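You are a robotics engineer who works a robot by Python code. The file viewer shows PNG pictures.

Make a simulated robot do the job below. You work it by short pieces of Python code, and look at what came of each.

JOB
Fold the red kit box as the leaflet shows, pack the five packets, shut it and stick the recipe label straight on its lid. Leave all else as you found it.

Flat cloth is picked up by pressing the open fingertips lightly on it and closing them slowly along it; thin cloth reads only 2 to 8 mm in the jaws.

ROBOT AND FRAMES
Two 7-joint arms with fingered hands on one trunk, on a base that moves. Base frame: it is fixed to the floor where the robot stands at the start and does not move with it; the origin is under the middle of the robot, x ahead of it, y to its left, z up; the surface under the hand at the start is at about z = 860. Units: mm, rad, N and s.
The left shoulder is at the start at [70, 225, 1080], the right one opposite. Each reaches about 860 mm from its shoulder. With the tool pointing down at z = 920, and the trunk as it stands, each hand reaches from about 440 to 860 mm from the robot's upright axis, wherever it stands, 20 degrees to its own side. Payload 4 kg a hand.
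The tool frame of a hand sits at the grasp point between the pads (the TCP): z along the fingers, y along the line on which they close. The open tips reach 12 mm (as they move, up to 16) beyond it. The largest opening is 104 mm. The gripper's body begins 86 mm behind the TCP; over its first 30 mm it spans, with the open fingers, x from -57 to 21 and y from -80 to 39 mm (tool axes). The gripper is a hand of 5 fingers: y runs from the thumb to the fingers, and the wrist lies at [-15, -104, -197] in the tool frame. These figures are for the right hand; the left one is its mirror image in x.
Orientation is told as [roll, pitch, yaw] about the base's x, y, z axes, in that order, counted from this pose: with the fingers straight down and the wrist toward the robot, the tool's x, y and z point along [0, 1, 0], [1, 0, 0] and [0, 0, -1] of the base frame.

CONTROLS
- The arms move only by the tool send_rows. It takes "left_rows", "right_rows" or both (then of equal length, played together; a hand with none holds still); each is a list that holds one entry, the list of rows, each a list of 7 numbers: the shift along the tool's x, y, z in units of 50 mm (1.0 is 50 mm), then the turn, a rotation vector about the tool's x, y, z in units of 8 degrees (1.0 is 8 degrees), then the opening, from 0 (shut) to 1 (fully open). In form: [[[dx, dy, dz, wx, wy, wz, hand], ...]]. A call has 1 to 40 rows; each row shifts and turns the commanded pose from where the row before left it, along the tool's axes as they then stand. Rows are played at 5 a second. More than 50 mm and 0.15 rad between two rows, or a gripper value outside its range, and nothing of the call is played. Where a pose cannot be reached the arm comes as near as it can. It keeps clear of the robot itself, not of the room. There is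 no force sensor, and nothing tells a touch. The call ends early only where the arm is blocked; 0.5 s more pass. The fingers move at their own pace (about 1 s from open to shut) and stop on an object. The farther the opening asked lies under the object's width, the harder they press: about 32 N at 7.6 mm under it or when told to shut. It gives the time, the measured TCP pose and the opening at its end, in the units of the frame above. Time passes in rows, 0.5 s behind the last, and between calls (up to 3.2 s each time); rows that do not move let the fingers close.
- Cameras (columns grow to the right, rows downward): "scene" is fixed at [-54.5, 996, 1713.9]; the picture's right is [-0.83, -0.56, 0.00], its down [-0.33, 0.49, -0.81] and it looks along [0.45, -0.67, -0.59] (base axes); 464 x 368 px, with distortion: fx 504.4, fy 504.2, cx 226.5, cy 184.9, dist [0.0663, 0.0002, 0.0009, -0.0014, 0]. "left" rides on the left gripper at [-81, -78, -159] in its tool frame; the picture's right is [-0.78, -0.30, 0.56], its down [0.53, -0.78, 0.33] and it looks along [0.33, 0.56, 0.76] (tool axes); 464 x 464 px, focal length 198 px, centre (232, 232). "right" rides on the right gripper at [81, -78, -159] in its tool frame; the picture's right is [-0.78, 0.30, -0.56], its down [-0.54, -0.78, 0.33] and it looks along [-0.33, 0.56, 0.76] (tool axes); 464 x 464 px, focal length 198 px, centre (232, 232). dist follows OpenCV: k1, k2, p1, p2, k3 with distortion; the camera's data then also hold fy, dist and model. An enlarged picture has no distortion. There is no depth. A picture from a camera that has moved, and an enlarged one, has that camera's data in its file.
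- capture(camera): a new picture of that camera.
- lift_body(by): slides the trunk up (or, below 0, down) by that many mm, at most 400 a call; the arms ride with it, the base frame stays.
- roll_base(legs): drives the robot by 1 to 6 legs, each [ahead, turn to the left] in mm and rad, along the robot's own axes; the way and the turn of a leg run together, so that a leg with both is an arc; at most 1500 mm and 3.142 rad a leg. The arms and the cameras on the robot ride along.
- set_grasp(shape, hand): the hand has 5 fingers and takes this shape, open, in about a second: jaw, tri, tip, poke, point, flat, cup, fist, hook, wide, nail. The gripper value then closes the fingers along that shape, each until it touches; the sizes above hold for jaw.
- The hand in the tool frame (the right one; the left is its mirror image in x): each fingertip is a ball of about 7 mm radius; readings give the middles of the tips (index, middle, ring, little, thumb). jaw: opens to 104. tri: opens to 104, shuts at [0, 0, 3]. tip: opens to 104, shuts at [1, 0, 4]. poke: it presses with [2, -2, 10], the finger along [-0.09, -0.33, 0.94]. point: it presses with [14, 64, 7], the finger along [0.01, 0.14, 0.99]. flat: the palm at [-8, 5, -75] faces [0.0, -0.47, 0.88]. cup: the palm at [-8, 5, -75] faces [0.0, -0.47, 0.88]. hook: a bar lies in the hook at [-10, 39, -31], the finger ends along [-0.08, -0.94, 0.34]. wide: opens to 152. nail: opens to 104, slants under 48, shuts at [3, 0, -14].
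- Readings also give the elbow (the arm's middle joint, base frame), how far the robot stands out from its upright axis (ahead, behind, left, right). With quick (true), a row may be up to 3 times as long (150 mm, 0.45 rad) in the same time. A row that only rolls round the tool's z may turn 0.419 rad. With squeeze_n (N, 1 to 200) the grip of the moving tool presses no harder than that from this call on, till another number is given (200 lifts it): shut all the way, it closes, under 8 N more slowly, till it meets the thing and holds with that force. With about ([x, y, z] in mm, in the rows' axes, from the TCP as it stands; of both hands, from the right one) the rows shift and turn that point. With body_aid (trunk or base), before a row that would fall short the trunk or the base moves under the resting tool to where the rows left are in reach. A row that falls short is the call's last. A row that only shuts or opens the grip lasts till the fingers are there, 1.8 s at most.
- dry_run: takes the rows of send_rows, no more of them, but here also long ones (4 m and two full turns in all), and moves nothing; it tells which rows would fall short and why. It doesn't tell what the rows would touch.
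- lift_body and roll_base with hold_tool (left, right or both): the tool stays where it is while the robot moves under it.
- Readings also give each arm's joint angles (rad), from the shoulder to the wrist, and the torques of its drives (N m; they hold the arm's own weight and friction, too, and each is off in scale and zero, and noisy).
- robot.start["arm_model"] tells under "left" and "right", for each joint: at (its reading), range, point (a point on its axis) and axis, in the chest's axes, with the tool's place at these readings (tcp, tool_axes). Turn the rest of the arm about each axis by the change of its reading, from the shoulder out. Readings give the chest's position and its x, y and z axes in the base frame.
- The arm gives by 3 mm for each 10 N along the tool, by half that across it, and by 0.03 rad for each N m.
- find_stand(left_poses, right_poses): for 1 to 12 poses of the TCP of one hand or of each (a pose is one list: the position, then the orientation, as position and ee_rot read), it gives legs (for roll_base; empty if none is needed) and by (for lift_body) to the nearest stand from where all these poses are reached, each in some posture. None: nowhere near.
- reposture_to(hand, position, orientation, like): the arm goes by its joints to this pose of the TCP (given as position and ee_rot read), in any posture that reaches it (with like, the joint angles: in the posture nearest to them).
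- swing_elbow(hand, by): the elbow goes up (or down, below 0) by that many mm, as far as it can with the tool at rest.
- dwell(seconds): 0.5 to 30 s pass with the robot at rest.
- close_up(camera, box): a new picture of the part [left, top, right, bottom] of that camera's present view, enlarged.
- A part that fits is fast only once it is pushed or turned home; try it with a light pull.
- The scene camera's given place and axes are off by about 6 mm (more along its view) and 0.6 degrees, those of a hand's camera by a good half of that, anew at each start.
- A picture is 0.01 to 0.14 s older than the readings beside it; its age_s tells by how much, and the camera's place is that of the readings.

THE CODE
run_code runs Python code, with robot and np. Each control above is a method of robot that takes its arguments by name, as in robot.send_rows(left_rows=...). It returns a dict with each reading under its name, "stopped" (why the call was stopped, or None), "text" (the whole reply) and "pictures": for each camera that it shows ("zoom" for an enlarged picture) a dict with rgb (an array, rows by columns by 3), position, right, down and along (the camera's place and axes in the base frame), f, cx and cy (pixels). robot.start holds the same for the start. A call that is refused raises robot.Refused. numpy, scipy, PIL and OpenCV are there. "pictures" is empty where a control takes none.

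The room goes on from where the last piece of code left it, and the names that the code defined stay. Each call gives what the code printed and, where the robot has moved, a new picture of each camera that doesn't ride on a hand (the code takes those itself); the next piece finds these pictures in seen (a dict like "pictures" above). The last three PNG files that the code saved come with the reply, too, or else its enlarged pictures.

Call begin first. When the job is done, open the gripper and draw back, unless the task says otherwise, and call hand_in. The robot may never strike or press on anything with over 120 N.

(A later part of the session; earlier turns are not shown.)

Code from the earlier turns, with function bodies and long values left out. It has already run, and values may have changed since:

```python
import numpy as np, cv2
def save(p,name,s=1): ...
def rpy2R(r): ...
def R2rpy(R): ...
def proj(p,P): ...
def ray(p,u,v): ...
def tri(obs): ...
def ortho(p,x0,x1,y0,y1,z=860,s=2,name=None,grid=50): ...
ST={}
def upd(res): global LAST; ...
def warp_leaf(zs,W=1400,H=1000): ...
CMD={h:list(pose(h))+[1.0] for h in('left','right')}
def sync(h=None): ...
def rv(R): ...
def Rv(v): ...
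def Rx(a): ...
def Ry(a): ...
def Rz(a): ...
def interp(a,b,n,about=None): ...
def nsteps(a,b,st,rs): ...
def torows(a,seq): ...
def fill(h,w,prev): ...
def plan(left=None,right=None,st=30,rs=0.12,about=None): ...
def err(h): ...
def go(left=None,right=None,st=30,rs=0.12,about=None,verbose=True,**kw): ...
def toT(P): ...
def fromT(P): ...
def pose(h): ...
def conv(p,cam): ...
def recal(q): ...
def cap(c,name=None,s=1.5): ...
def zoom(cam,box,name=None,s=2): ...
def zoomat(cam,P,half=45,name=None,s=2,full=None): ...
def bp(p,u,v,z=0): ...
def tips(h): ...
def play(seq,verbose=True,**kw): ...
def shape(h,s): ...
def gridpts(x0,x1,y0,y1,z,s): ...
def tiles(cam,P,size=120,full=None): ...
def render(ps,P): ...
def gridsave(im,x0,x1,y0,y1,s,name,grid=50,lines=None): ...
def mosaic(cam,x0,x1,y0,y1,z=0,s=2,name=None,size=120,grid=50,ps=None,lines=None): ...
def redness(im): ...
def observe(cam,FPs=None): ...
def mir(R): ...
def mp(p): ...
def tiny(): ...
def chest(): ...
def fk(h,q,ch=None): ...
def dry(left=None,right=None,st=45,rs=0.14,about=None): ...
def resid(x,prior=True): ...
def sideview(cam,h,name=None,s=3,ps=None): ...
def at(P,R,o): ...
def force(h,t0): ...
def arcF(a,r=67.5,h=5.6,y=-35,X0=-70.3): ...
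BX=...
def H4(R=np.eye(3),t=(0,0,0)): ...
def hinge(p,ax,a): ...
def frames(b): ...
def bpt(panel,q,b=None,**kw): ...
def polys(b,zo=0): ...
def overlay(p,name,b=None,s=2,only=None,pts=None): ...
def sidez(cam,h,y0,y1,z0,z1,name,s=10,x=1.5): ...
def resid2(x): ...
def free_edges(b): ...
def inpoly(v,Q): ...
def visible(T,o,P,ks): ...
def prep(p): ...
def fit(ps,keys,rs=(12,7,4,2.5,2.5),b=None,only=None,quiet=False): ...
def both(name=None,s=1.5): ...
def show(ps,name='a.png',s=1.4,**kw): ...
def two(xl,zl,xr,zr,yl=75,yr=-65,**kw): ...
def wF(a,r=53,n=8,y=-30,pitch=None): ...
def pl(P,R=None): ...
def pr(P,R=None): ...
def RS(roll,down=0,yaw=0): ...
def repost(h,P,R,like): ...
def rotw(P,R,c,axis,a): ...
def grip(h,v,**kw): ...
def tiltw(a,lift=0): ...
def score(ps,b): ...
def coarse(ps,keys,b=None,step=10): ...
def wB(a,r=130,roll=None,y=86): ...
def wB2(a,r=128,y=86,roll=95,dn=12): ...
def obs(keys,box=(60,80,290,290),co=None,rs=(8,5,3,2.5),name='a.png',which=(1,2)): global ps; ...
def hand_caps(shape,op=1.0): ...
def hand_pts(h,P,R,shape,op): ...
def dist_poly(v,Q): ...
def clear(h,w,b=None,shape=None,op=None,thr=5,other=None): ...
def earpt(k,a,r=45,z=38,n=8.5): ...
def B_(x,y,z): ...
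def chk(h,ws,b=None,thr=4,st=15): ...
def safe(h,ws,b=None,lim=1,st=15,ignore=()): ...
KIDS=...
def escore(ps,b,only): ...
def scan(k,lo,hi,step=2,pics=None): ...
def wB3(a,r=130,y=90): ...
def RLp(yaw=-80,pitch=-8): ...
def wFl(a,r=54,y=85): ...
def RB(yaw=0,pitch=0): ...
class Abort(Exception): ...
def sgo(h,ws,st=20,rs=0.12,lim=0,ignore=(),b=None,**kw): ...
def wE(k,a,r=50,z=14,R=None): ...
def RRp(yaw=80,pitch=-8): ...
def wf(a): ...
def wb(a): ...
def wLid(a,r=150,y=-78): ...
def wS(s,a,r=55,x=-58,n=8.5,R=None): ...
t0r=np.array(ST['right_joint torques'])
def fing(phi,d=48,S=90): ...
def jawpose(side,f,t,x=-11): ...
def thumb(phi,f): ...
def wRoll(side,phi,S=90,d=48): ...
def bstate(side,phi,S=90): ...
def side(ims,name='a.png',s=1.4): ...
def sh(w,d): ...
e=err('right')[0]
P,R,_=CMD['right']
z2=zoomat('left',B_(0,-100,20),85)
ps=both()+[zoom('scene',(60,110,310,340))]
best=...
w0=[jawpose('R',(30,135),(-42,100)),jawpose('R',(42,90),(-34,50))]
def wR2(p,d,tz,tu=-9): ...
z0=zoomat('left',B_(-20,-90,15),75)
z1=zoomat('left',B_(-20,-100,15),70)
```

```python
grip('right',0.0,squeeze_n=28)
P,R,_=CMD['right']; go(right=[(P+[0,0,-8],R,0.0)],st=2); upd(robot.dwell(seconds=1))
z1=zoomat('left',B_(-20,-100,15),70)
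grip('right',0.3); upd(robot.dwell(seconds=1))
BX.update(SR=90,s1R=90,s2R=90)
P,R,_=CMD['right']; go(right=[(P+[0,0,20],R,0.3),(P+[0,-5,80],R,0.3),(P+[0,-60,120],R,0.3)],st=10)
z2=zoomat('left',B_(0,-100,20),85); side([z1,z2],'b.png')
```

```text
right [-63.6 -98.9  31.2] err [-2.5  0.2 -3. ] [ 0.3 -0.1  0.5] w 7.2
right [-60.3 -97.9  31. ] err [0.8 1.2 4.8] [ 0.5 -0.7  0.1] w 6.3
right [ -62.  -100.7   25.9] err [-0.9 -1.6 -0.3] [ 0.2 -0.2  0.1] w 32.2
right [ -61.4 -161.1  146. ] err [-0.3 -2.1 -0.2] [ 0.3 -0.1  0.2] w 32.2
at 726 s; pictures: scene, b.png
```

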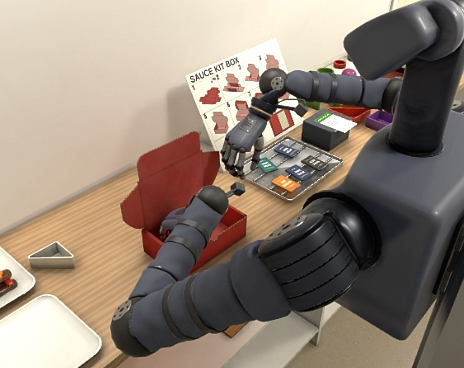

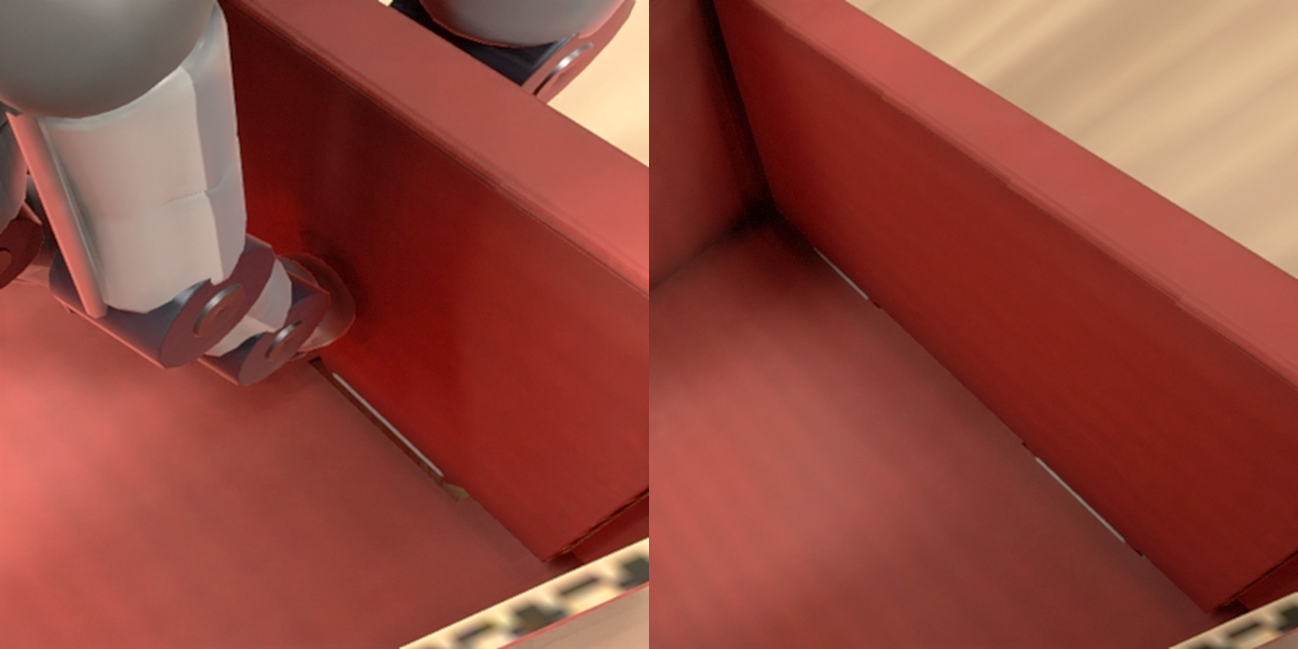

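```python
obs(['x','y','yaw','F','B','lid','tuck','dL','dR'],box=(60,90,310,320),name=None)
def wTuck(t,b=16,r=45,y=-77,lid=None,gap=0):
    s=np.sign(y); bb=dict(BX,tuck=t) if lid is None else dict(BX,tuck=t,lid=lid)
    I=bpt('lid',(263-b,y,8.3+gap),b=bb); T=bpt('tuck',(263+r,y,-8.3-gap),b=bb)
    z=frames(bb)['base'][:3,1]*-s; d=I-T; L=np.linalg.norm(d); ly=np.sqrt(L*L-36); ang=np.arctan2(6,ly)
    yv=Rv(z*ang*(-s))@(d/L); R=np.stack([np.cross(yv,z),yv,z],1)
    return (T-R@[0,-ly/2,3],R,float((ly-14.5)/104))
for t,g in((0,7),(0,0),(30,0),(60,0),(90,0),(110,0)):
    w=wTuck(t,gap=g); print(t,w[0].round(),round(w[2],2),w[1][:,1],clear('right',w,dict(BX,tuck=t),thr=3))
w=wTuck(0,gap=7); w0=[(B_(-10,-240,220),Rz(BX['yaw'])@mir(RS(90,30)),w[2]),(w[0]+[0,-110,0],w[1],w[2]),w]
print(safe('right',w0),dry(right=w0+[wTuck(t) for t in (0,60,110)])); tiny()
```

```text
{'x': -43.3, 'y': 6.9, 'yaw': -4.1, 'F': 92.1, 'B': 81.8, 'lid': 7.1, 'tuck': 0.4, 'dL': 11.5, 'dR': 2.3} n 640 med 0.6
0 [ 27. -78. 212.] 0.51 [-0.54  0.04 -0.84] 
0 [ 27. -78. 211.] 0.47 [-0.37  0.03 -0.93] idx-lid:0 thumb-tuck:0 idx-dR:1 palm-dR:2
30 [ 15. -77. 209.] 0.43 [-0.  0. -1.] palm-dR:-1 idx-lid:0 thumb-tuck:0 idx-dR:0
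60 [  5. -77. 202.] 0.37 [ 0.38 -0.03 -0.92] idx-dR:-6 palm-dR:-5 idx-lid:-3 thumb-tuck:0
90 [  1. -76. 190.] 0.28 [ 0.74 -0.05 -0.68] palm-dR:-10 idx-dR:-9 idx-lid:-7 mid-dR:-1 thumb-tuck:0
110 [  2. -77. 182.] 0.22 [ 0.92 -0.07 -0.39] palm-dR:-11 mid-dR:-9 idx-lid:-8 idx-dR:-7 mid-lid:-4 ring-dR:-4 thumb-tuck:1 lit-dR:1
right hand would fall short: row 22, 23, 24, 25, 26, 27, 28, 29, 30, 31, 32, 33, 34 (row 22: joint 5 at its end (1 is at the shoulder); short by 6.0 mm and 0.122 rad; another posture of the arm reaches the last pose; with body_aid the robot looks for a place from which the rows are in reach)
False ok
at 726 s; pictures: scene, t.png
```

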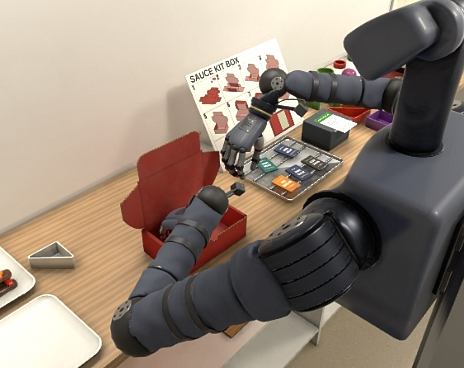

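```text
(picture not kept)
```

```python
def wTuck(t,b=16,r=45,y=-80,lid=None,gap=0,psi=None):
    s=np.sign(y); bb=dict(BX,tuck=t) if lid is None else dict(BX,tuck=t,lid=lid); Bm=frames(bb)['base'][:3,:3]
    psi=np.radians(np.interp(t,[0,30,60,110],[3,6,14,24]) if psi is None else psi)
    I=bpt('lid',(263-b,y,8.3+gap),b=bb); T=bpt('tuck',(263+r,y,-8.3-gap),b=bb)
    z=Bm@np.array([np.sin(psi),-s*np.cos(psi),0]); T=T+Bm[:,1]*((I-T)@z)/(Bm[:,1]@z)
    d=I-T; L=np.linalg.norm(d); ly=np.sqrt(L*L-36); ang=np.arctan2(6,ly)
    yv=Rv(z*ang*(-s))@(d/L); R=np.stack([np.cross(yv,z),yv,z],1)
    return (T-R@[0,-ly/2,3],R,float((ly-14.5)/104))
for t,g in((0,7),(0,0),(30,0),(60,0),(90,0),(110,0)):
    w=wTuck(t,gap=g); print(t,w[0].round(),round(w[2],2),(w[0]+w[1]@[6,7+52*w[2],3]).round(),clear('right',w,dict(BX,tuck=t),thr=3))
w=wTuck(0,gap=7); print(ST['right_joint angles'])
for mid in ((B_(-10,-240,220),Rz(BX['yaw'])@mir(RS(90,0,25))),(B_(-20,-260,240),mir(RS(80,0,40))),(B_(-10,-240,220),mir(RS(90,-20,0)))):
    w0=[mid+(w[2],),(w[0]+[0,-110,0],w[1],w[2]),w]
    print(safe('right',w0))
tiny()
```

```text
0 [ 27. -82. 212.] 0.51 [ 14. -77. 180.] 
0 [ 27. -82. 211.] 0.47 [ 21. -78. 180.] idx-lid:0 thumb-tuck:0
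30 [ 15. -80. 209.] 0.43 [ 21. -78. 180.] idx-lid:0 thumb-tuck:0 idx-dR:2
60 [  5. -76. 202.] 0.37 [ 21. -78. 180.] idx-lid:0 thumb-tuck:0 idx-dR:1
90 [  0. -72. 190.] 0.3 [ 21. -78. 180.] idx-lid:-1 idx-dR:-1 thumb-tuck:0
110 [  1. -71. 182.] 0.25 [ 21. -78. 180.] idx-lid:-2 idx-dR:-2 thumb-tuck:1
[1.147, 0.918, -1.148, 1.805, 1.751, -1.222, -0.742]
True
right hand would fall short: row 22, 23, 24, 25, 26, 27, 28, 29, 30, 31, 32, 33, 34 (row 22: joint 1, 5 at its end (1 is at the shoulder); short by 9.0 mm and 0.14 rad; another posture of the arm reaches the last pose; with body_aid the robot looks for a place from which the rows are in reach)
False
True
at 726 s; pictures: scene, t.png
```

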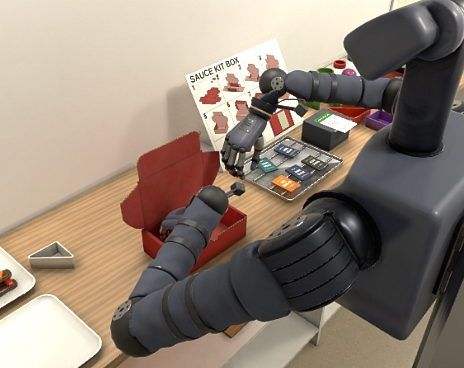

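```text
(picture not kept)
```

```python
w0=[(B_(-10,-240,220),Rz(BX['yaw'])@mir(RS(90,0,25)),w[2]),(w[0]+[0,-110,0],w[1],w[2])]
sgo('right',w0,st=25); print(ST['right_joint angles'])
obs(['x','y','yaw','B','lid','tuck','dR'],box=(60,90,310,320),name=None)
w=wTuck(0,gap=7); print(dry(right=[w]+[wTuck(t) for t in (0,30,60,90,110)]))
sgo('right',[(w[0]+[0,-50,0],w[1],w[2]),w],st=12)
obs(['x','y','yaw','B','lid','tuck'],box=(60,90,310,320),which=(1,2))
```

```text
[0.895, 0.646, -0.489, 1.155, 1.897, -1.841, 2.405]
{'x': -44.1, 'y': 8.4, 'yaw': -4.2, 'B': 86.7, 'lid': -1.1, 'tuck': 4.9, 'dR': -1.4} n 616 med 0.93
ok
{'x': -43.8, 'y': 8.1, 'yaw': -4.3, 'B': 86.0, 'lid': -0.4, 'tuck': 5.9} n 508 med 0.65
at 739 s; pictures: scene, a.png
```

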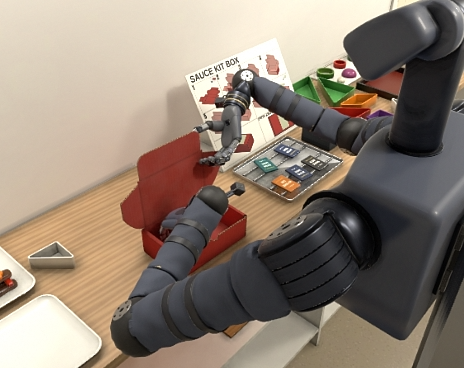

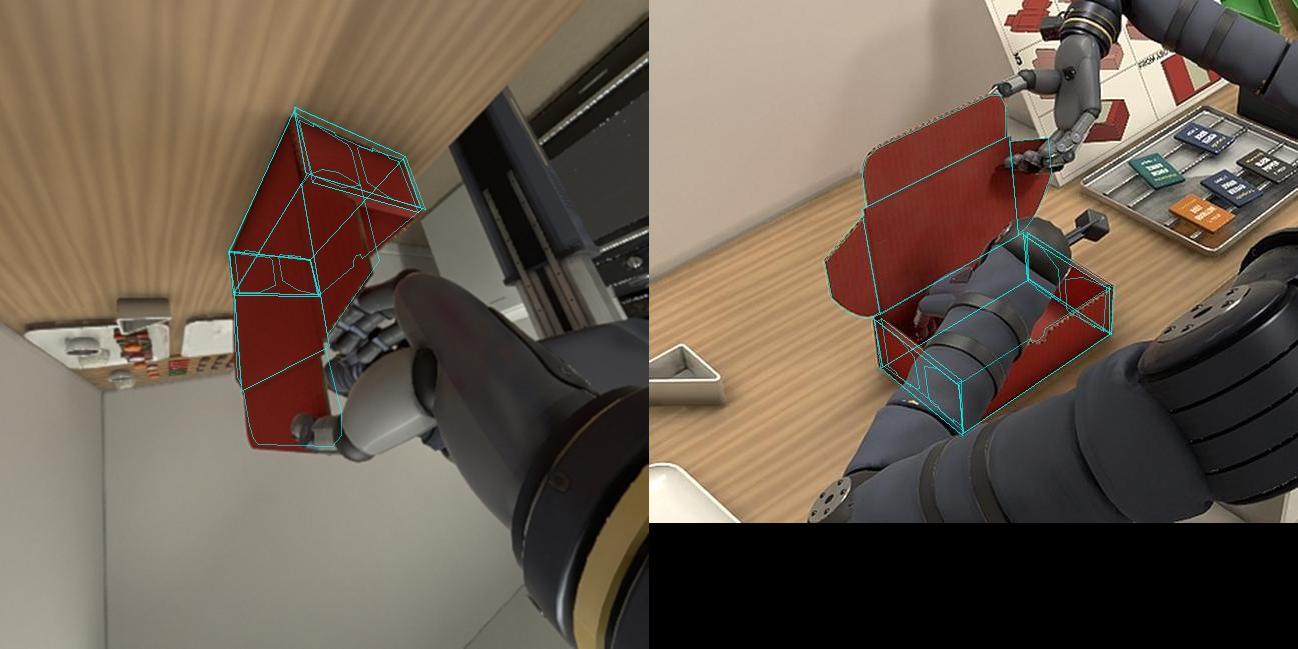

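```python
BT=dict(BX,tuck=0); 
def wT(t,**k):
    global BX
    s=BX; BX=BT
    try: return wTuck(t,r=43,y=-77,**k)
    finally: BX=s
go(right=[wT(t) for t in (0,10,20,30,40,50,58)],st=4,rs=0.06); print(ST['right_fingertips'])
BX['tuck']=50; ps=both()+[zoom('scene',(60,90,310,320))]; print(scan('tuck',10,80)); fit(ps,['x','y','yaw','B','lid','tuck'],rs=(5,3,2.5)); show(ps[1:])
```

```text
right [  7.1 -75.7 205.3] err [-1.3 -2.9  2. ] [ 0.3  0.2 -0.1] w 30.1
[[6.0, 18.6, 2.4], [-10.7, 21.2, 3.3], [-27.6, 18.8, -0.1], [-41.6, 22.2, -12.8], [5.3, -20.1, 1.6]]
60.0
{'x': -41.5, 'y': 7.8, 'yaw': -3.3, 'B': 83.2, 'lid': 8.4, 'tuck': 49.8} n 565 med 0.76
at 744 s; pictures: scene, a.png
```

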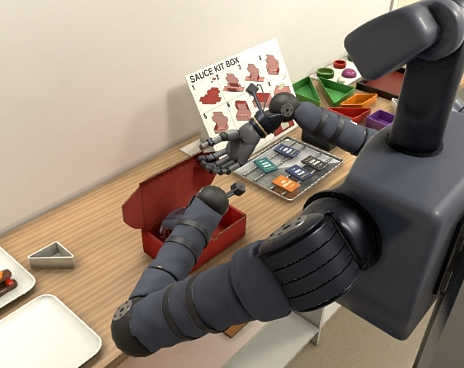

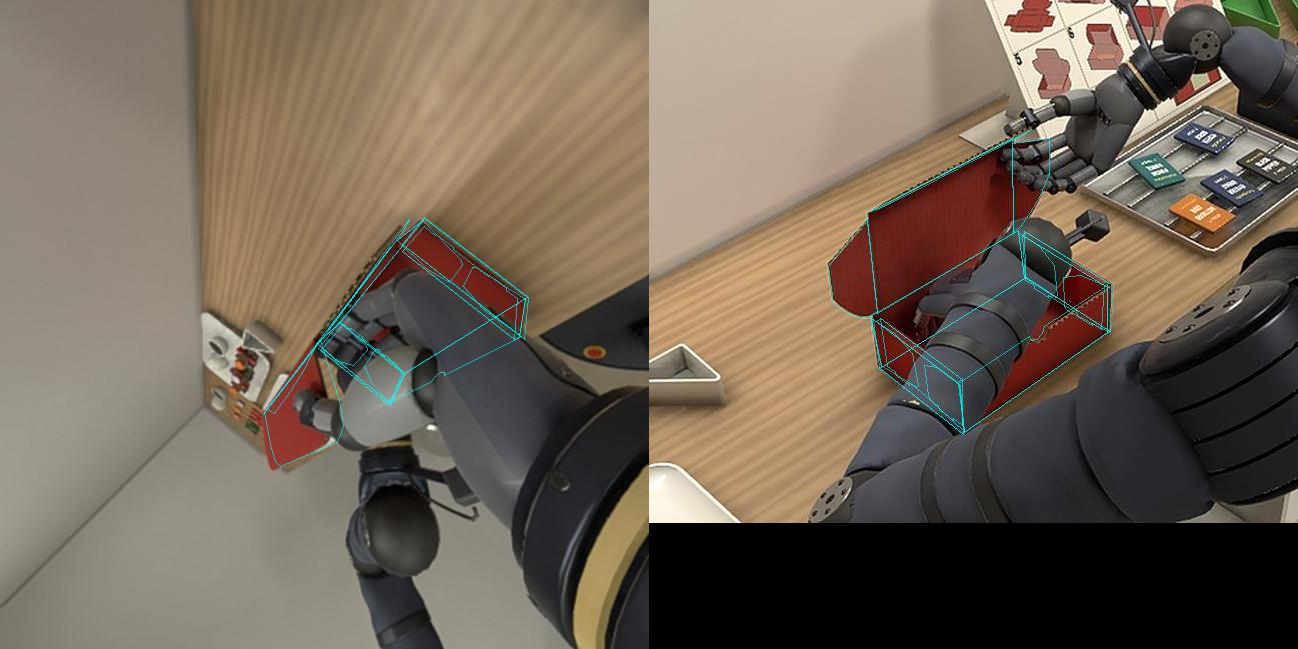

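```python
go(right=[wT(t) for t in (66,74,82,90,98,106,112)],st=4,rs=0.06); print(ST['right_fingertips'])
BX['tuck']=104; ps=both()+[zoom('scene',(60,90,310,320))]; print(scan('tuck',70,130)); fit(ps,['x','y','yaw','B','lid','tuck'],rs=(5,3,2.5)); show(ps[1:])
```

```text
right [  2.5 -67.4 185.4] err [-0.5 -0.1  2.6] [ 0.1 -0.3  0.2] w 22.6
[[6.2, 14.1, 2.1], [-11.4, 17.2, 2.0], [-27.6, 16.0, 0.0], [-43.1, 17.9, -12.1], [3.9, -10.6, 1.1]]
100.0
{'x': -41.5, 'y': 7.7, 'yaw': -3.2, 'B': 81.6, 'lid': 7.2, 'tuck': 107.4} n 566 med 0.7
at 748 s; pictures: scene, a.png
```

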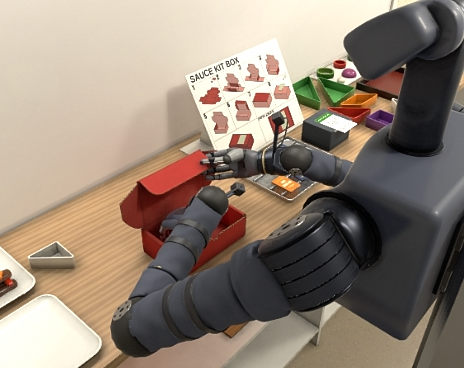

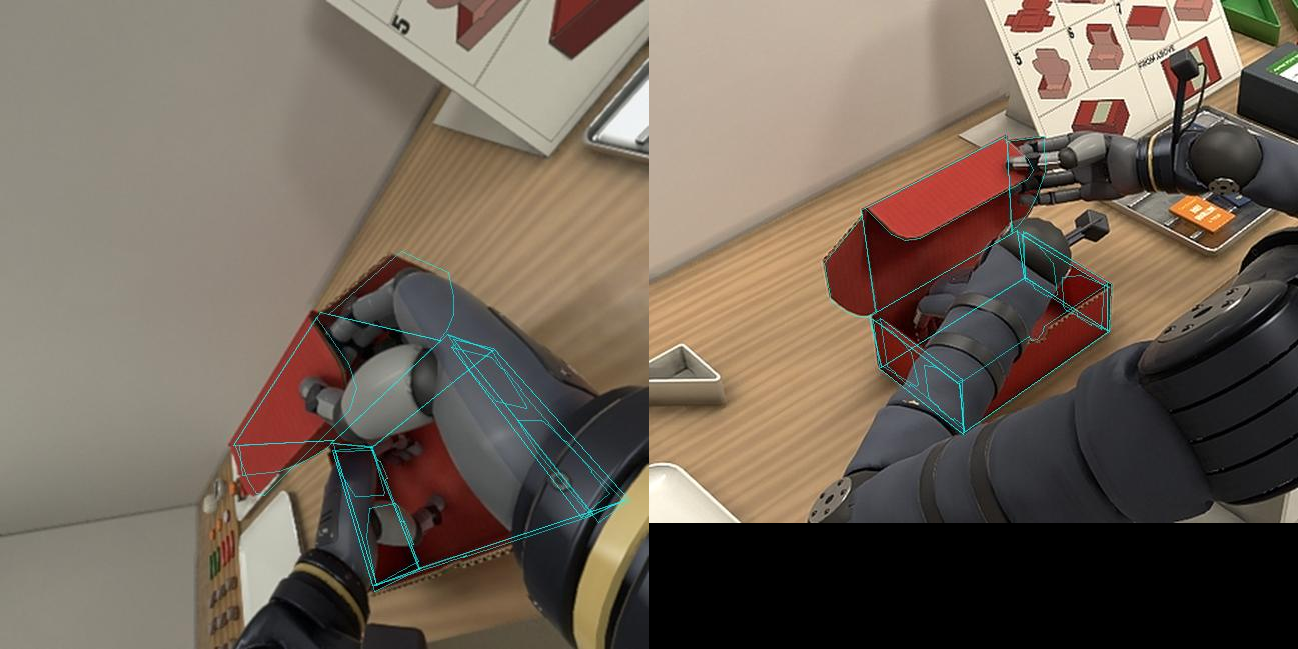

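```python
upd(robot.dwell(seconds=1))
go(right=[wT(t,b=22) for t in (100,88,76,66)]+[wT(62,b=26,gap=5)],st=6,rs=0.08,verbose=False)
P,R,o=CMD['right']; go(right=[(P-R[:,2]*60,R,o),(P-R[:,2]*130,R,o)],st=15)
BX['tuck']=78; ps=both()+[zoom('scene',(60,90,310,320))]; print(scan('tuck',50,100)); fit(ps,['x','y','yaw','B','lid','tuck','dR','dL'],rs=(5,3,2.5)); show(ps[1:])
```

```text
right [ -36.4 -198.7  199. ] err [-0.3 -2.3 -1. ] [0.3 0.1 0. ] w 44.9
66.0
{'x': -41.4, 'y': 7.3, 'yaw': -3.2, 'B': 83.3, 'lid': 2.7, 'tuck': 74.1, 'dR': 0.0, 'dL': 7.9} n 687 med 0.72
at 755 s; pictures: scene, a.png
```

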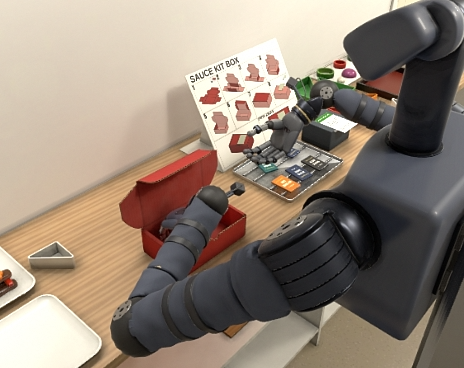

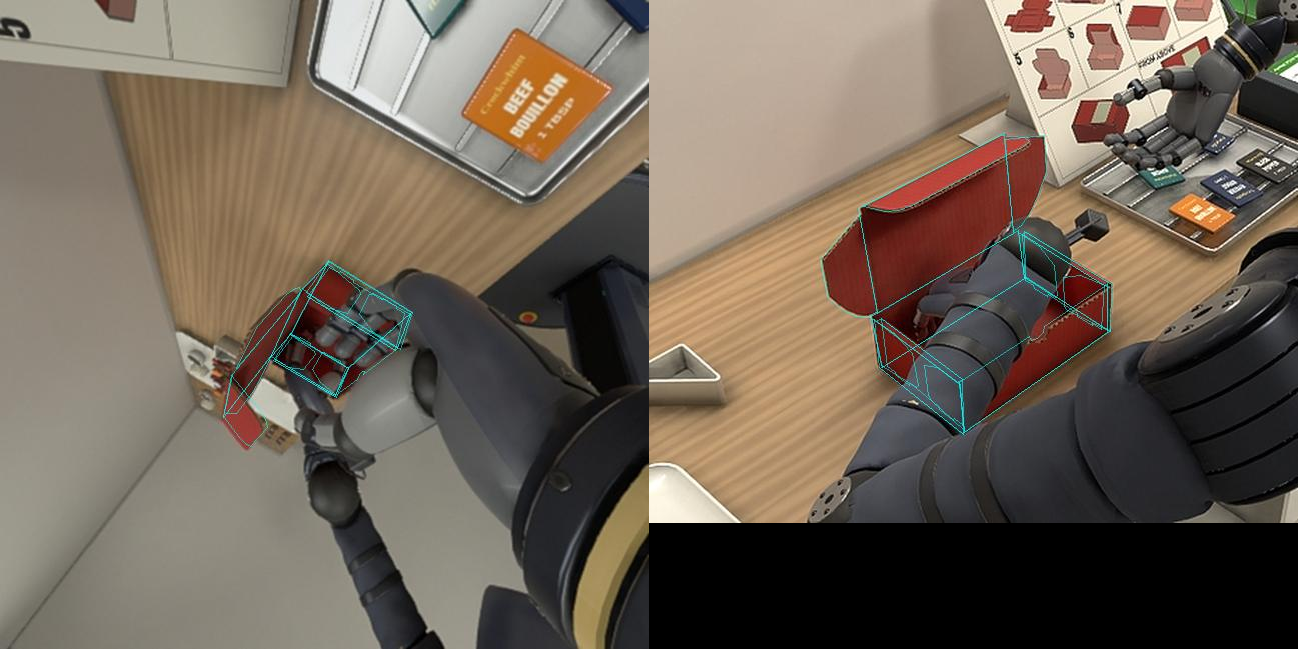

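```python
go(left=[(B_(0,28,21),RB(),0.4)],st=5,verbose=False)
sgo('left',[(B_(-2,-22,21),RB(),0.4)],lim=-1); upd(robot.dwell(seconds=.5)); t0=np.array(ST['left_joint torques'])
go(left=[(B_(-1,-22,4),RB(),0.4)],st=4,verbose=False); print(force('left',t0))
RD={'L':lambda: Rz(BX['yaw'])@Rx(25)@RS(90),'R':lambda: Rz(BX['yaw'])@mir(Rx(25)@RS(90))}
sgo('right',[(B_(40,-250,160),RD['R'](),0.4)],st=25)
shape('right','point')
obs(['x','y','yaw','B','lid','dR'],box=(60,90,310,320),name=None)
def wD(s,a,h=42,r=38,b=None,**kw):
    k='d'+s; sg=1 if s=='L' else -1; P=bpt(k,(133.5+h,sg*(97+r),-8.4),b=b,**{k:a},**kw)
    return pl(P,RD[s]()) if s=='L' else pr(P,RD[s]())
for a in (-15,0,30,60,90,115): print(a,clear('right',wD('R',a,B=88,lid=8 if a>0 else 0),dict(BX,dR=max(a,0),B=88,lid=8 if a>0 else 0),thr=4))
tiny()
```

```text
[-1.88  0.47 19.27]
right point 0.0 [[14.4, 63.2, 0.0], [-10.0, -6.8, -54.9], [-24.7, -10.0, -56.2], [-38.0, -10.1, -60.5], [18.2, 34.0, -28.0]] None
{'x': -41.1, 'y': 7.5, 'yaw': -3.2, 'B': 85.5, 'lid': -0.2, 'dR': -1.1} n 739 med 0.8
-15 
0 tip-dR:0 idx-dR:0
30 tip-dR:0
60 tip-dR:0
90 tip-dR:0
115 tip-dR:0
at 764 s; pictures: scene, t.png
```

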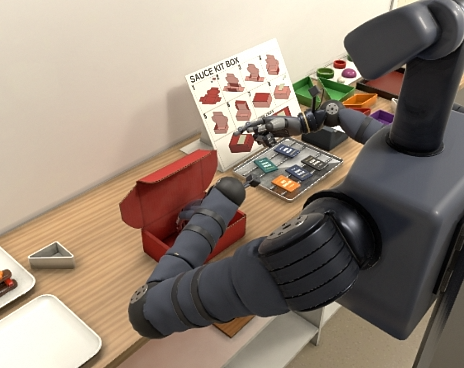

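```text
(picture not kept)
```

```python
P0,R_=wD('R',-14)
sgo('right',[(P0+[0,-50,10],R_),(P0,R_)],st=15)
def stepD(s,a,**kw):
    h='left' if s=='L' else 'right'; k='d'+s
    go(**{h:[wD(s,(a+BX[k])/2,**kw),wD(s,a,**kw)]},st=4,verbose=False)
    global ps
    ps=both()+[zoom('scene',(60,90,310,320))]
    best=max(((escore(ps,dict(BX,lid=l,**{k:d}),KIDS['lid']),l,d) for l in np.arange(BX['lid']-4,BX['lid']+17,4) for d in np.arange(BX[k]-5,a+8,6)))
    BX['lid']=float(best[1]); BX[k]=float(best[2]); fit(ps,['x','y','yaw','B','lid',k,'tuck'],rs=(4,2.5))
stepD('R',18); stepD('R',BX['dR']+22); stepD('R',BX['dR']+22); show(ps[1:])
```

```text
{'x': -41.0, 'y': 7.4, 'yaw': -3.0, 'B': 87.7, 'lid': 3.5, 'dR': 9.6, 'tuck': 74.4} n 695 med 0.8
{'x': -42.4, 'y': 7.1, 'yaw': -2.8, 'B': 90.1, 'lid': 5.2, 'dR': 20.7, 'tuck': 73.0} n 697 med 0.77
{'x': -41.6, 'y': 6.2, 'yaw': -2.7, 'B': 90.4, 'lid': 8.1, 'dR': 39.4, 'tuck': 73.5} n 691 med 0.79
at 771 s; pictures: scene, a.png
```

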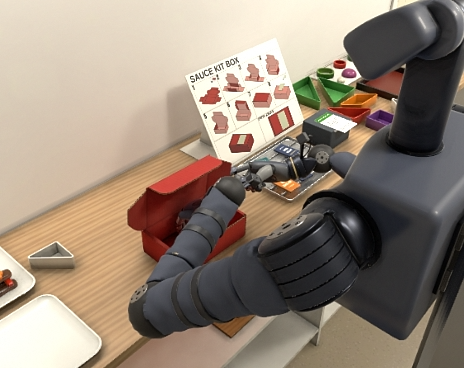

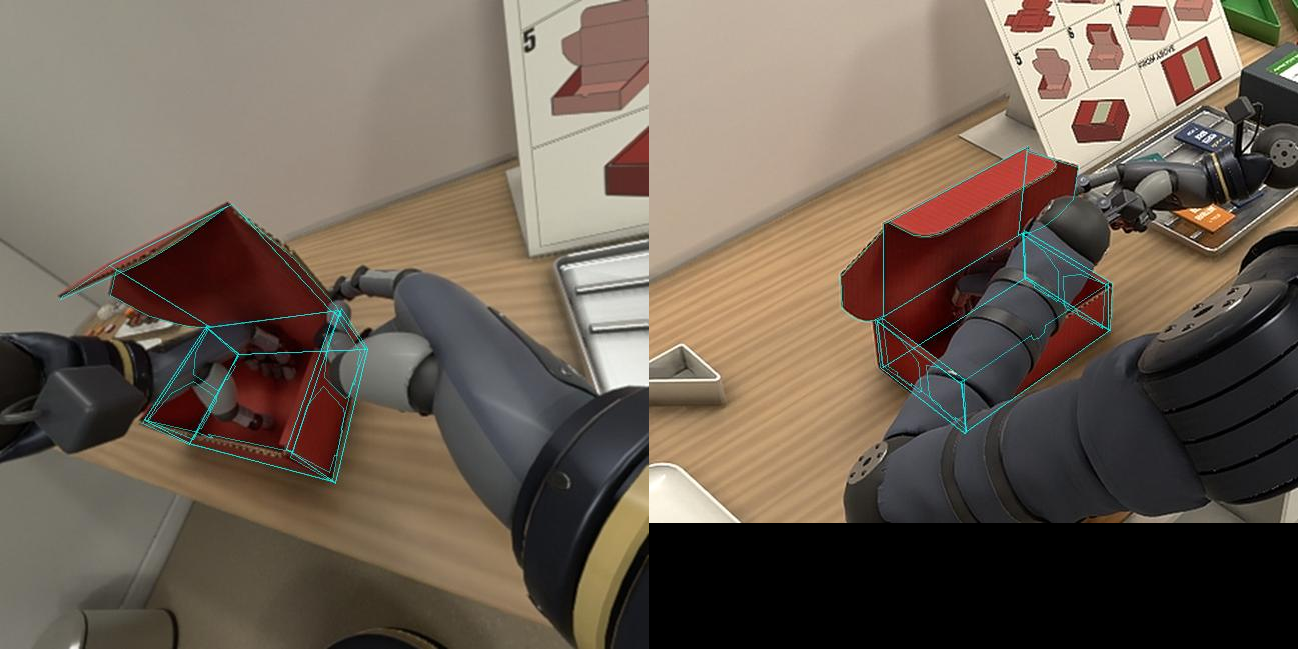

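```python
stepD('R',62); stepD('R',85); stepD('R',103); stepD('R',118)
upd(robot.dwell(seconds=1.5))
go(right=[wD('R',a) for a in (105,90,75,62)],st=8,verbose=False)
P,R,o=CMD['right']; go(right=[(P+[0,-50,15],R)],st=15,verbose=False)
BX['dR']=84; ps=both()+[zoom('scene',(60,90,310,320))]; print(scan('lid',-6,16),scan('dR',60,110),scan('F',80,95,1)); fit(ps,['x','y','yaw','B','lid','tuck','dR','F'],rs=(4,2.5)); show(ps[1:])
```

```text
{'x': -41.3, 'y': 6.2, 'yaw': -2.6, 'B': 91.3, 'lid': 7.4, 'dR': 57.0, 'tuck': 73.4} n 684 med 0.87
{'x': -41.3, 'y': 6.4, 'yaw': -2.6, 'B': 92.0, 'lid': 6.7, 'dR': 80.6, 'tuck': 73.8} n 693 med 0.81
{'x': -41.3, 'y': 6.1, 'yaw': -2.9, 'B': 92.6, 'lid': 2.2, 'dR': 99.7, 'tuck': 74.6} n 686 med 0.73
{'x': -41.5, 'y': 6.2, 'yaw': -2.8, 'B': 92.5, 'lid': -2.6, 'dR': 114.0, 'tuck': 75.1} n 715 med 0.64
-2.0 82.0 88.0
{'x': -41.9, 'y': 6.8, 'yaw': -3.0, 'B': 92.5, 'lid': -2.8, 'tuck': 77.3, 'dR': 81.5, 'F': 88.7} n 698 med 0.74
at 782 s; pictures: scene, a.png
```

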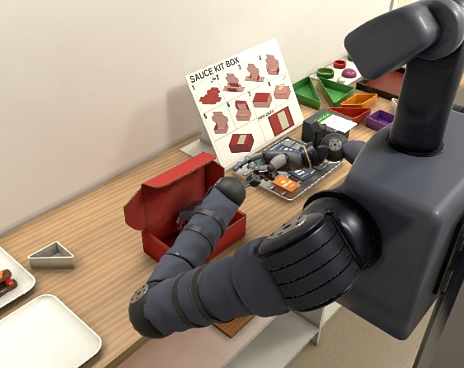

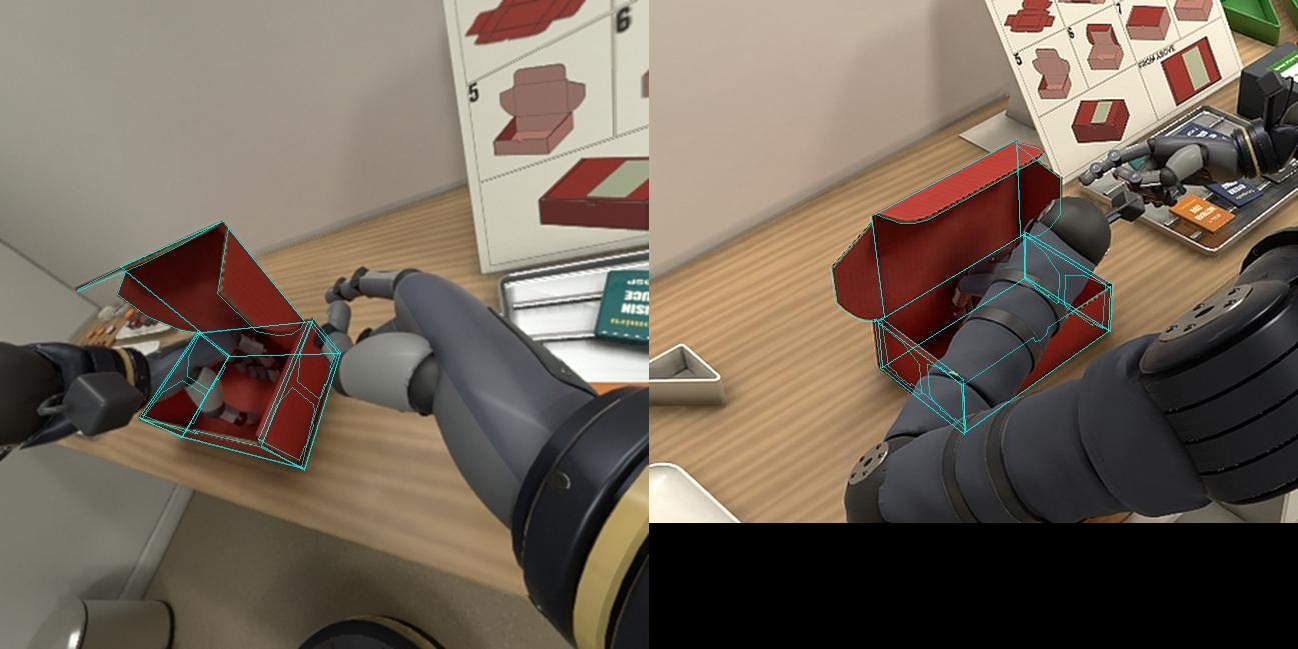

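```python
go(left=[(B_(-2,-22,21),RB(),0.4)],st=5,verbose=False)
sgo('left',[(B_(-15,-10,30),RB(),0.25),(B_(-20,-10,85),RB(),0.25),(B_(-90,10,95),RB(),0.25),(B_(-110,130,150),RB(-20),0.25),(B_(-40,260,170),RD['L'](),0.25)],st=25,rs=0.14,lim=1)
shape('left','point'); print(ST['left_joint angles'])
sgo('right',[(B_(-60,-260,170),RD['R']())],st=25); shape('right','jaw')
w=[(B_(-100,-170,170),RB(30,-5),0.25),(B_(-90,10,95),RB(),0.25),(B_(-20,22,85),RB(),0.25),(B_(-15,22,30),RB(),0.25),(B_(-2,22,21),RB(),0.4)]
sgo('right',w[:2],st=25,rs=0.14,lim=1); obs(['x','y','yaw','B','lid','tuck','dL'],box=(60,90,310,320),name=None)
w=[(B_(-20,22,85),RB(),0.25),(B_(-15,22,30),RB(),0.25),(B_(-2,22,21),RB(),0.4)]
sgo('right',w,st=15,lim=1); upd(robot.dwell(seconds=.5)); t0r=np.array(ST['right_joint torques'])
go(right=[(B_(-1,22,4),RB(),0.4)],st=4,verbose=False); print(force('right',t0r),ST['right_joint angles'])
obs(['x','y','yaw','B','lid','tuck','dL'],box=(60,90,310,320),which=(0,2))
```

```text
left point 0.0 [[-13.6, 63.8, -0.5], [9.7, -7.1, -54.7], [25.3, -9.9, -59.0], [38.1, -10.4, -60.6], [-18.7, 33.5, -27.1]] None
[0.169, 1.391, -0.506, 1.852, 2.635, -0.532, -0.208]
right jaw 95.7 [[5.5, 53.9, 3.2], [-13.2, 53.3, 5.3], [-26.9, 50.0, 2.3], [-44.2, 47.1, -15.2], [1.3, -55.8, 3.1]] None
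right hand would fall short: row 9 (row 9: joint 4 at its end (1 is at the shoulder); short by 11.0 mm and 0.122 rad; another posture of the arm reaches the last pose; with body_aid the robot looks for a place from which the rows are in reach)
Traceback (most recent call last):
  File "code107", line 7, in <module>
    sgo('right',w[:2],st=25,rs=0.14,lim=1); obs(['x','y','yaw','B','lid','tuck','dL'],box=(60,90,310,320),name=None)
    ~~~^^^^^^^^^^^^^^^^^^^^^^^^^^^^^^^^^^^
  File "code64", line 4, in sgo
    if not safe(h,ws,b=b,lim=lim,ignore=ignore): raise Abort('not safe')
                                                 ^^^^^^^^^^^^^^^^^^^^^^^
Abort: not safe
at 793 s; pictures: scene
```

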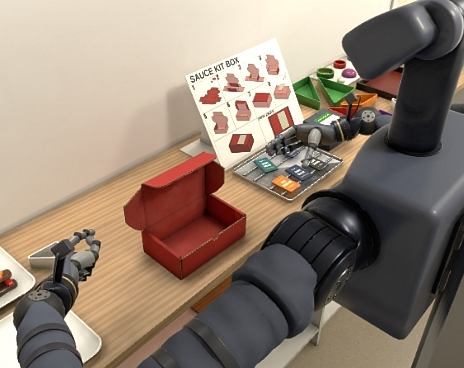

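```python
print(ST['right_joint angles'],toT(ST['chest position']))
def first(h,cands,**kw):
    for c in cands:
        if safe(h,c,lim=kw.get('lim',1)): go(**{h:c},st=kw.get('st',25),rs=0.14,verbose=False); return c
    raise Abort('no route')
first('right',[[(B_(-20,-240,140),RB(70,-5),0.25),(B_(-100,-110,105),RB(40),0.25),(B_(-90,10,95),RB(),0.25)],
 [(B_(0,-260,140),RB(20,0),0.25),(B_(-100,-150,105),RB(5),0.25),(B_(-90,10,95),RB(),0.25)]])
obs(['x','y','yaw','B','lid','tuck','dL'],box=(60,90,310,320),name=None)
w=[(B_(-20,22,85),RB(),0.25),(B_(-15,22,30),RB(),0.25),(B_(-2,22,21),RB(),0.4)]
sgo('right',w,st=15,lim=1); upd(robot.dwell(seconds=.5)); t0r=np.array(ST['right_joint torques'])
go(right=[(B_(-1,22,4),RB(),0.4)],st=4,verbose=False); print(force('right',t0r),ST['right_joint angles'])
obs(['x','y','yaw','B','lid','tuck','dL'],box=(60,90,310,320),which=(0,2))
```

```text
[-0.375, 0.897, 0.312, 2.086, 1.81, -0.792, 0.391] [-545.21    4.11  388.6 ]
{'x': -41.6, 'y': 7.0, 'yaw': -3.1, 'B': 89.8, 'lid': 0.7, 'tuck': 77.0, 'dL': 12.3} n 990 med 0.87
[ 5.13  4.57 15.6 ] [0.534, 0.089, -0.944, 1.731, -0.056, -1.609, 0.99]
{'x': -39.4, 'y': 7.3, 'yaw': -2.7, 'B': 91.5, 'lid': -0.9, 'tuck': 74.3, 'dL': 11.4} n 843 med 0.8
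at 806 s; pictures: scene, a.png
```

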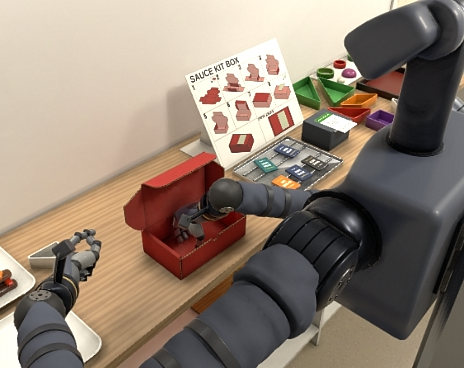

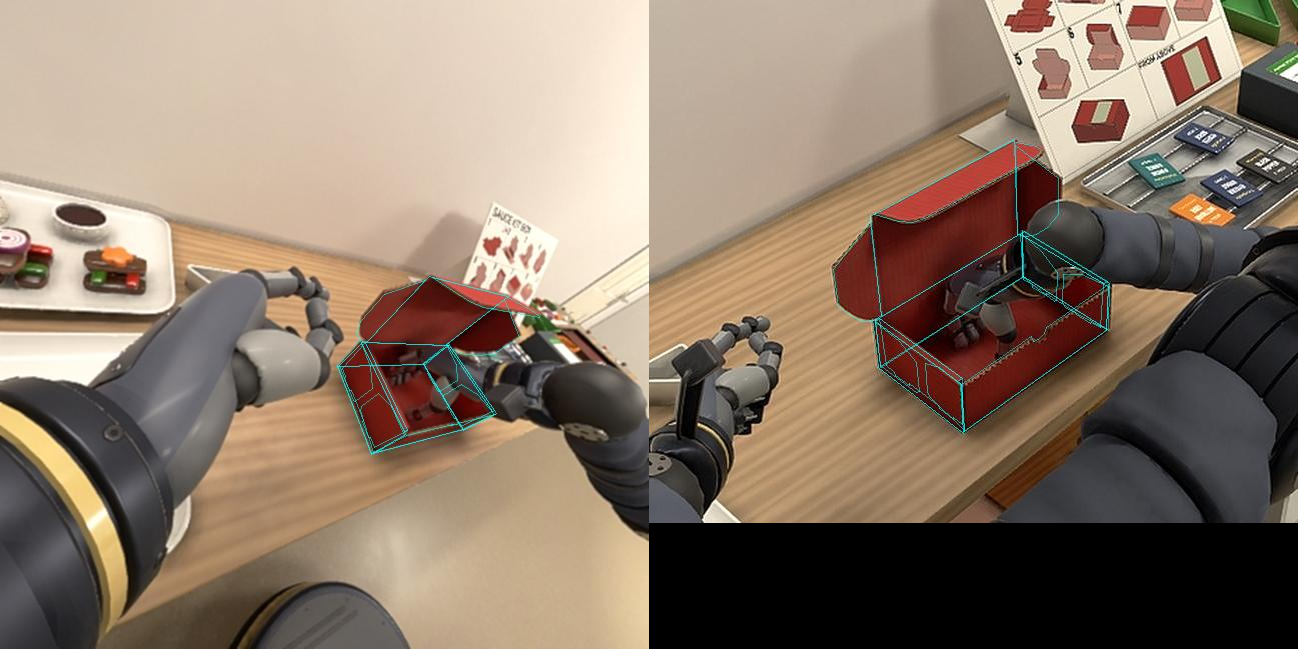

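```python
P0,R_=wD('L',-5)
sgo('left',[(P0+[0,60,15],R_),(P0,R_)],st=20); print(dry(left=[wD('L',a) for a in (30,60,90,118)]))
stepD('L',28); stepD('L',BX['dL']+22); stepD('L',62); stepD('L',85); stepD('L',103); stepD('L',119)
upd(robot.dwell(seconds=1.5))
go(left=[wD('L',a) for a in (105,90,75,62)],st=8,verbose=False)
P,R,o=CMD['left']; go(left=[(P+[0,50,15],R)],st=15,verbose=False)
BX['dL']=84; ps=both()+[zoom('scene',(60,90,310,320))]; print(scan('lid',-6,16),scan('dL',60,110),scan('F',80,95,1)); fit(ps,['x','y','yaw','B','lid','tuck','dL','dR','F'],rs=(4,2.5)); show([ps[0],ps[2]])
```

```text
ok
{'x': -40.0, 'y': 8.0, 'yaw': -2.6, 'B': 91.8, 'lid': 2.7, 'dL': 18.1, 'tuck': 73.5} n 797 med 0.72
{'x': -40.1, 'y': 8.0, 'yaw': -2.7, 'B': 92.2, 'lid': 4.5, 'dL': 29.3, 'tuck': 76.0} n 810 med 0.69
{'x': -40.2, 'y': 7.7, 'yaw': -2.4, 'B': 92.1, 'lid': 6.5, 'dL': 52.6, 'tuck': 73.9} n 865 med 0.72
{'x': -40.1, 'y': 6.6, 'yaw': -2.1, 'B': 92.4, 'lid': 6.3, 'dL': 78.0, 'tuck': 73.6} n 844 med 0.7
{'x': -41.1, 'y': 6.6, 'yaw': -2.1, 'B': 92.0, 'lid': 2.2, 'dL': 101.3, 'tuck': 75.3} n 847 med 0.69
{'x': -40.4, 'y': 6.4, 'yaw': -2.0, 'B': 92.9, 'lid': -3.1, 'dL': 114.9, 'tuck': 75.8} n 788 med 0.71
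-4.0 80.0 88.0
{'x': -40.3, 'y': 6.3, 'yaw': -2.2, 'B': 91.8, 'lid': -2.2, 'tuck': 74.3, 'dL': 79.1, 'dR': 80.1, 'F': 88.6} n 892 med 0.8
at 824 s; pictures: scene, a.png
```

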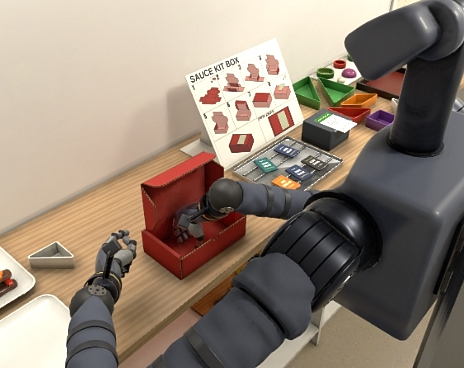

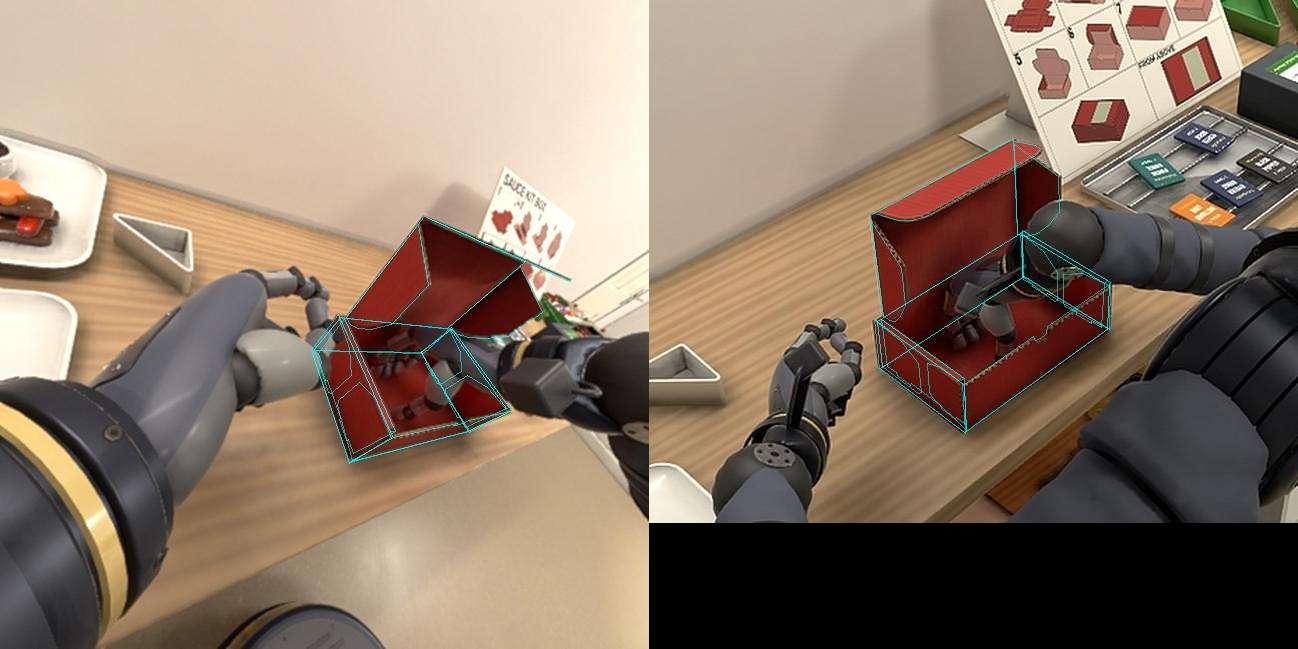

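```python
go(left=[wD('L',a) for a in (70,90,105,115,121,125)],st=5,verbose=False); upd(robot.dwell(seconds=3))
go(left=[wD('L',a) for a in (110,90,75,64)],st=8,verbose=False)
P,R,o=CMD['left']; go(left=[(P+[0,50,15],R),(P+[-30,130,50],R)],st=20,verbose=False)
BX['dL']=85; ps=both()+[zoom('scene',(60,90,310,320))]; print(scan('dL',60,110)); fit(ps,['x','y','yaw','B','lid','tuck','dL','dR','F'],rs=(4,2.5))
zoom('scene',[225,125,350,210],'a.png',2.2); zoom('scene',[290,95,370,155],'b.png',2)
```

```text
94.0
{'x': -39.3, 'y': 6.6, 'yaw': -2.4, 'B': 92.6, 'lid': -3.1, 'tuck': 74.1, 'dL': 94.2, 'dR': 79.6, 'F': 86.6} n 936 med 0.83
at 836 s; pictures: scene, a.png, b.png
```

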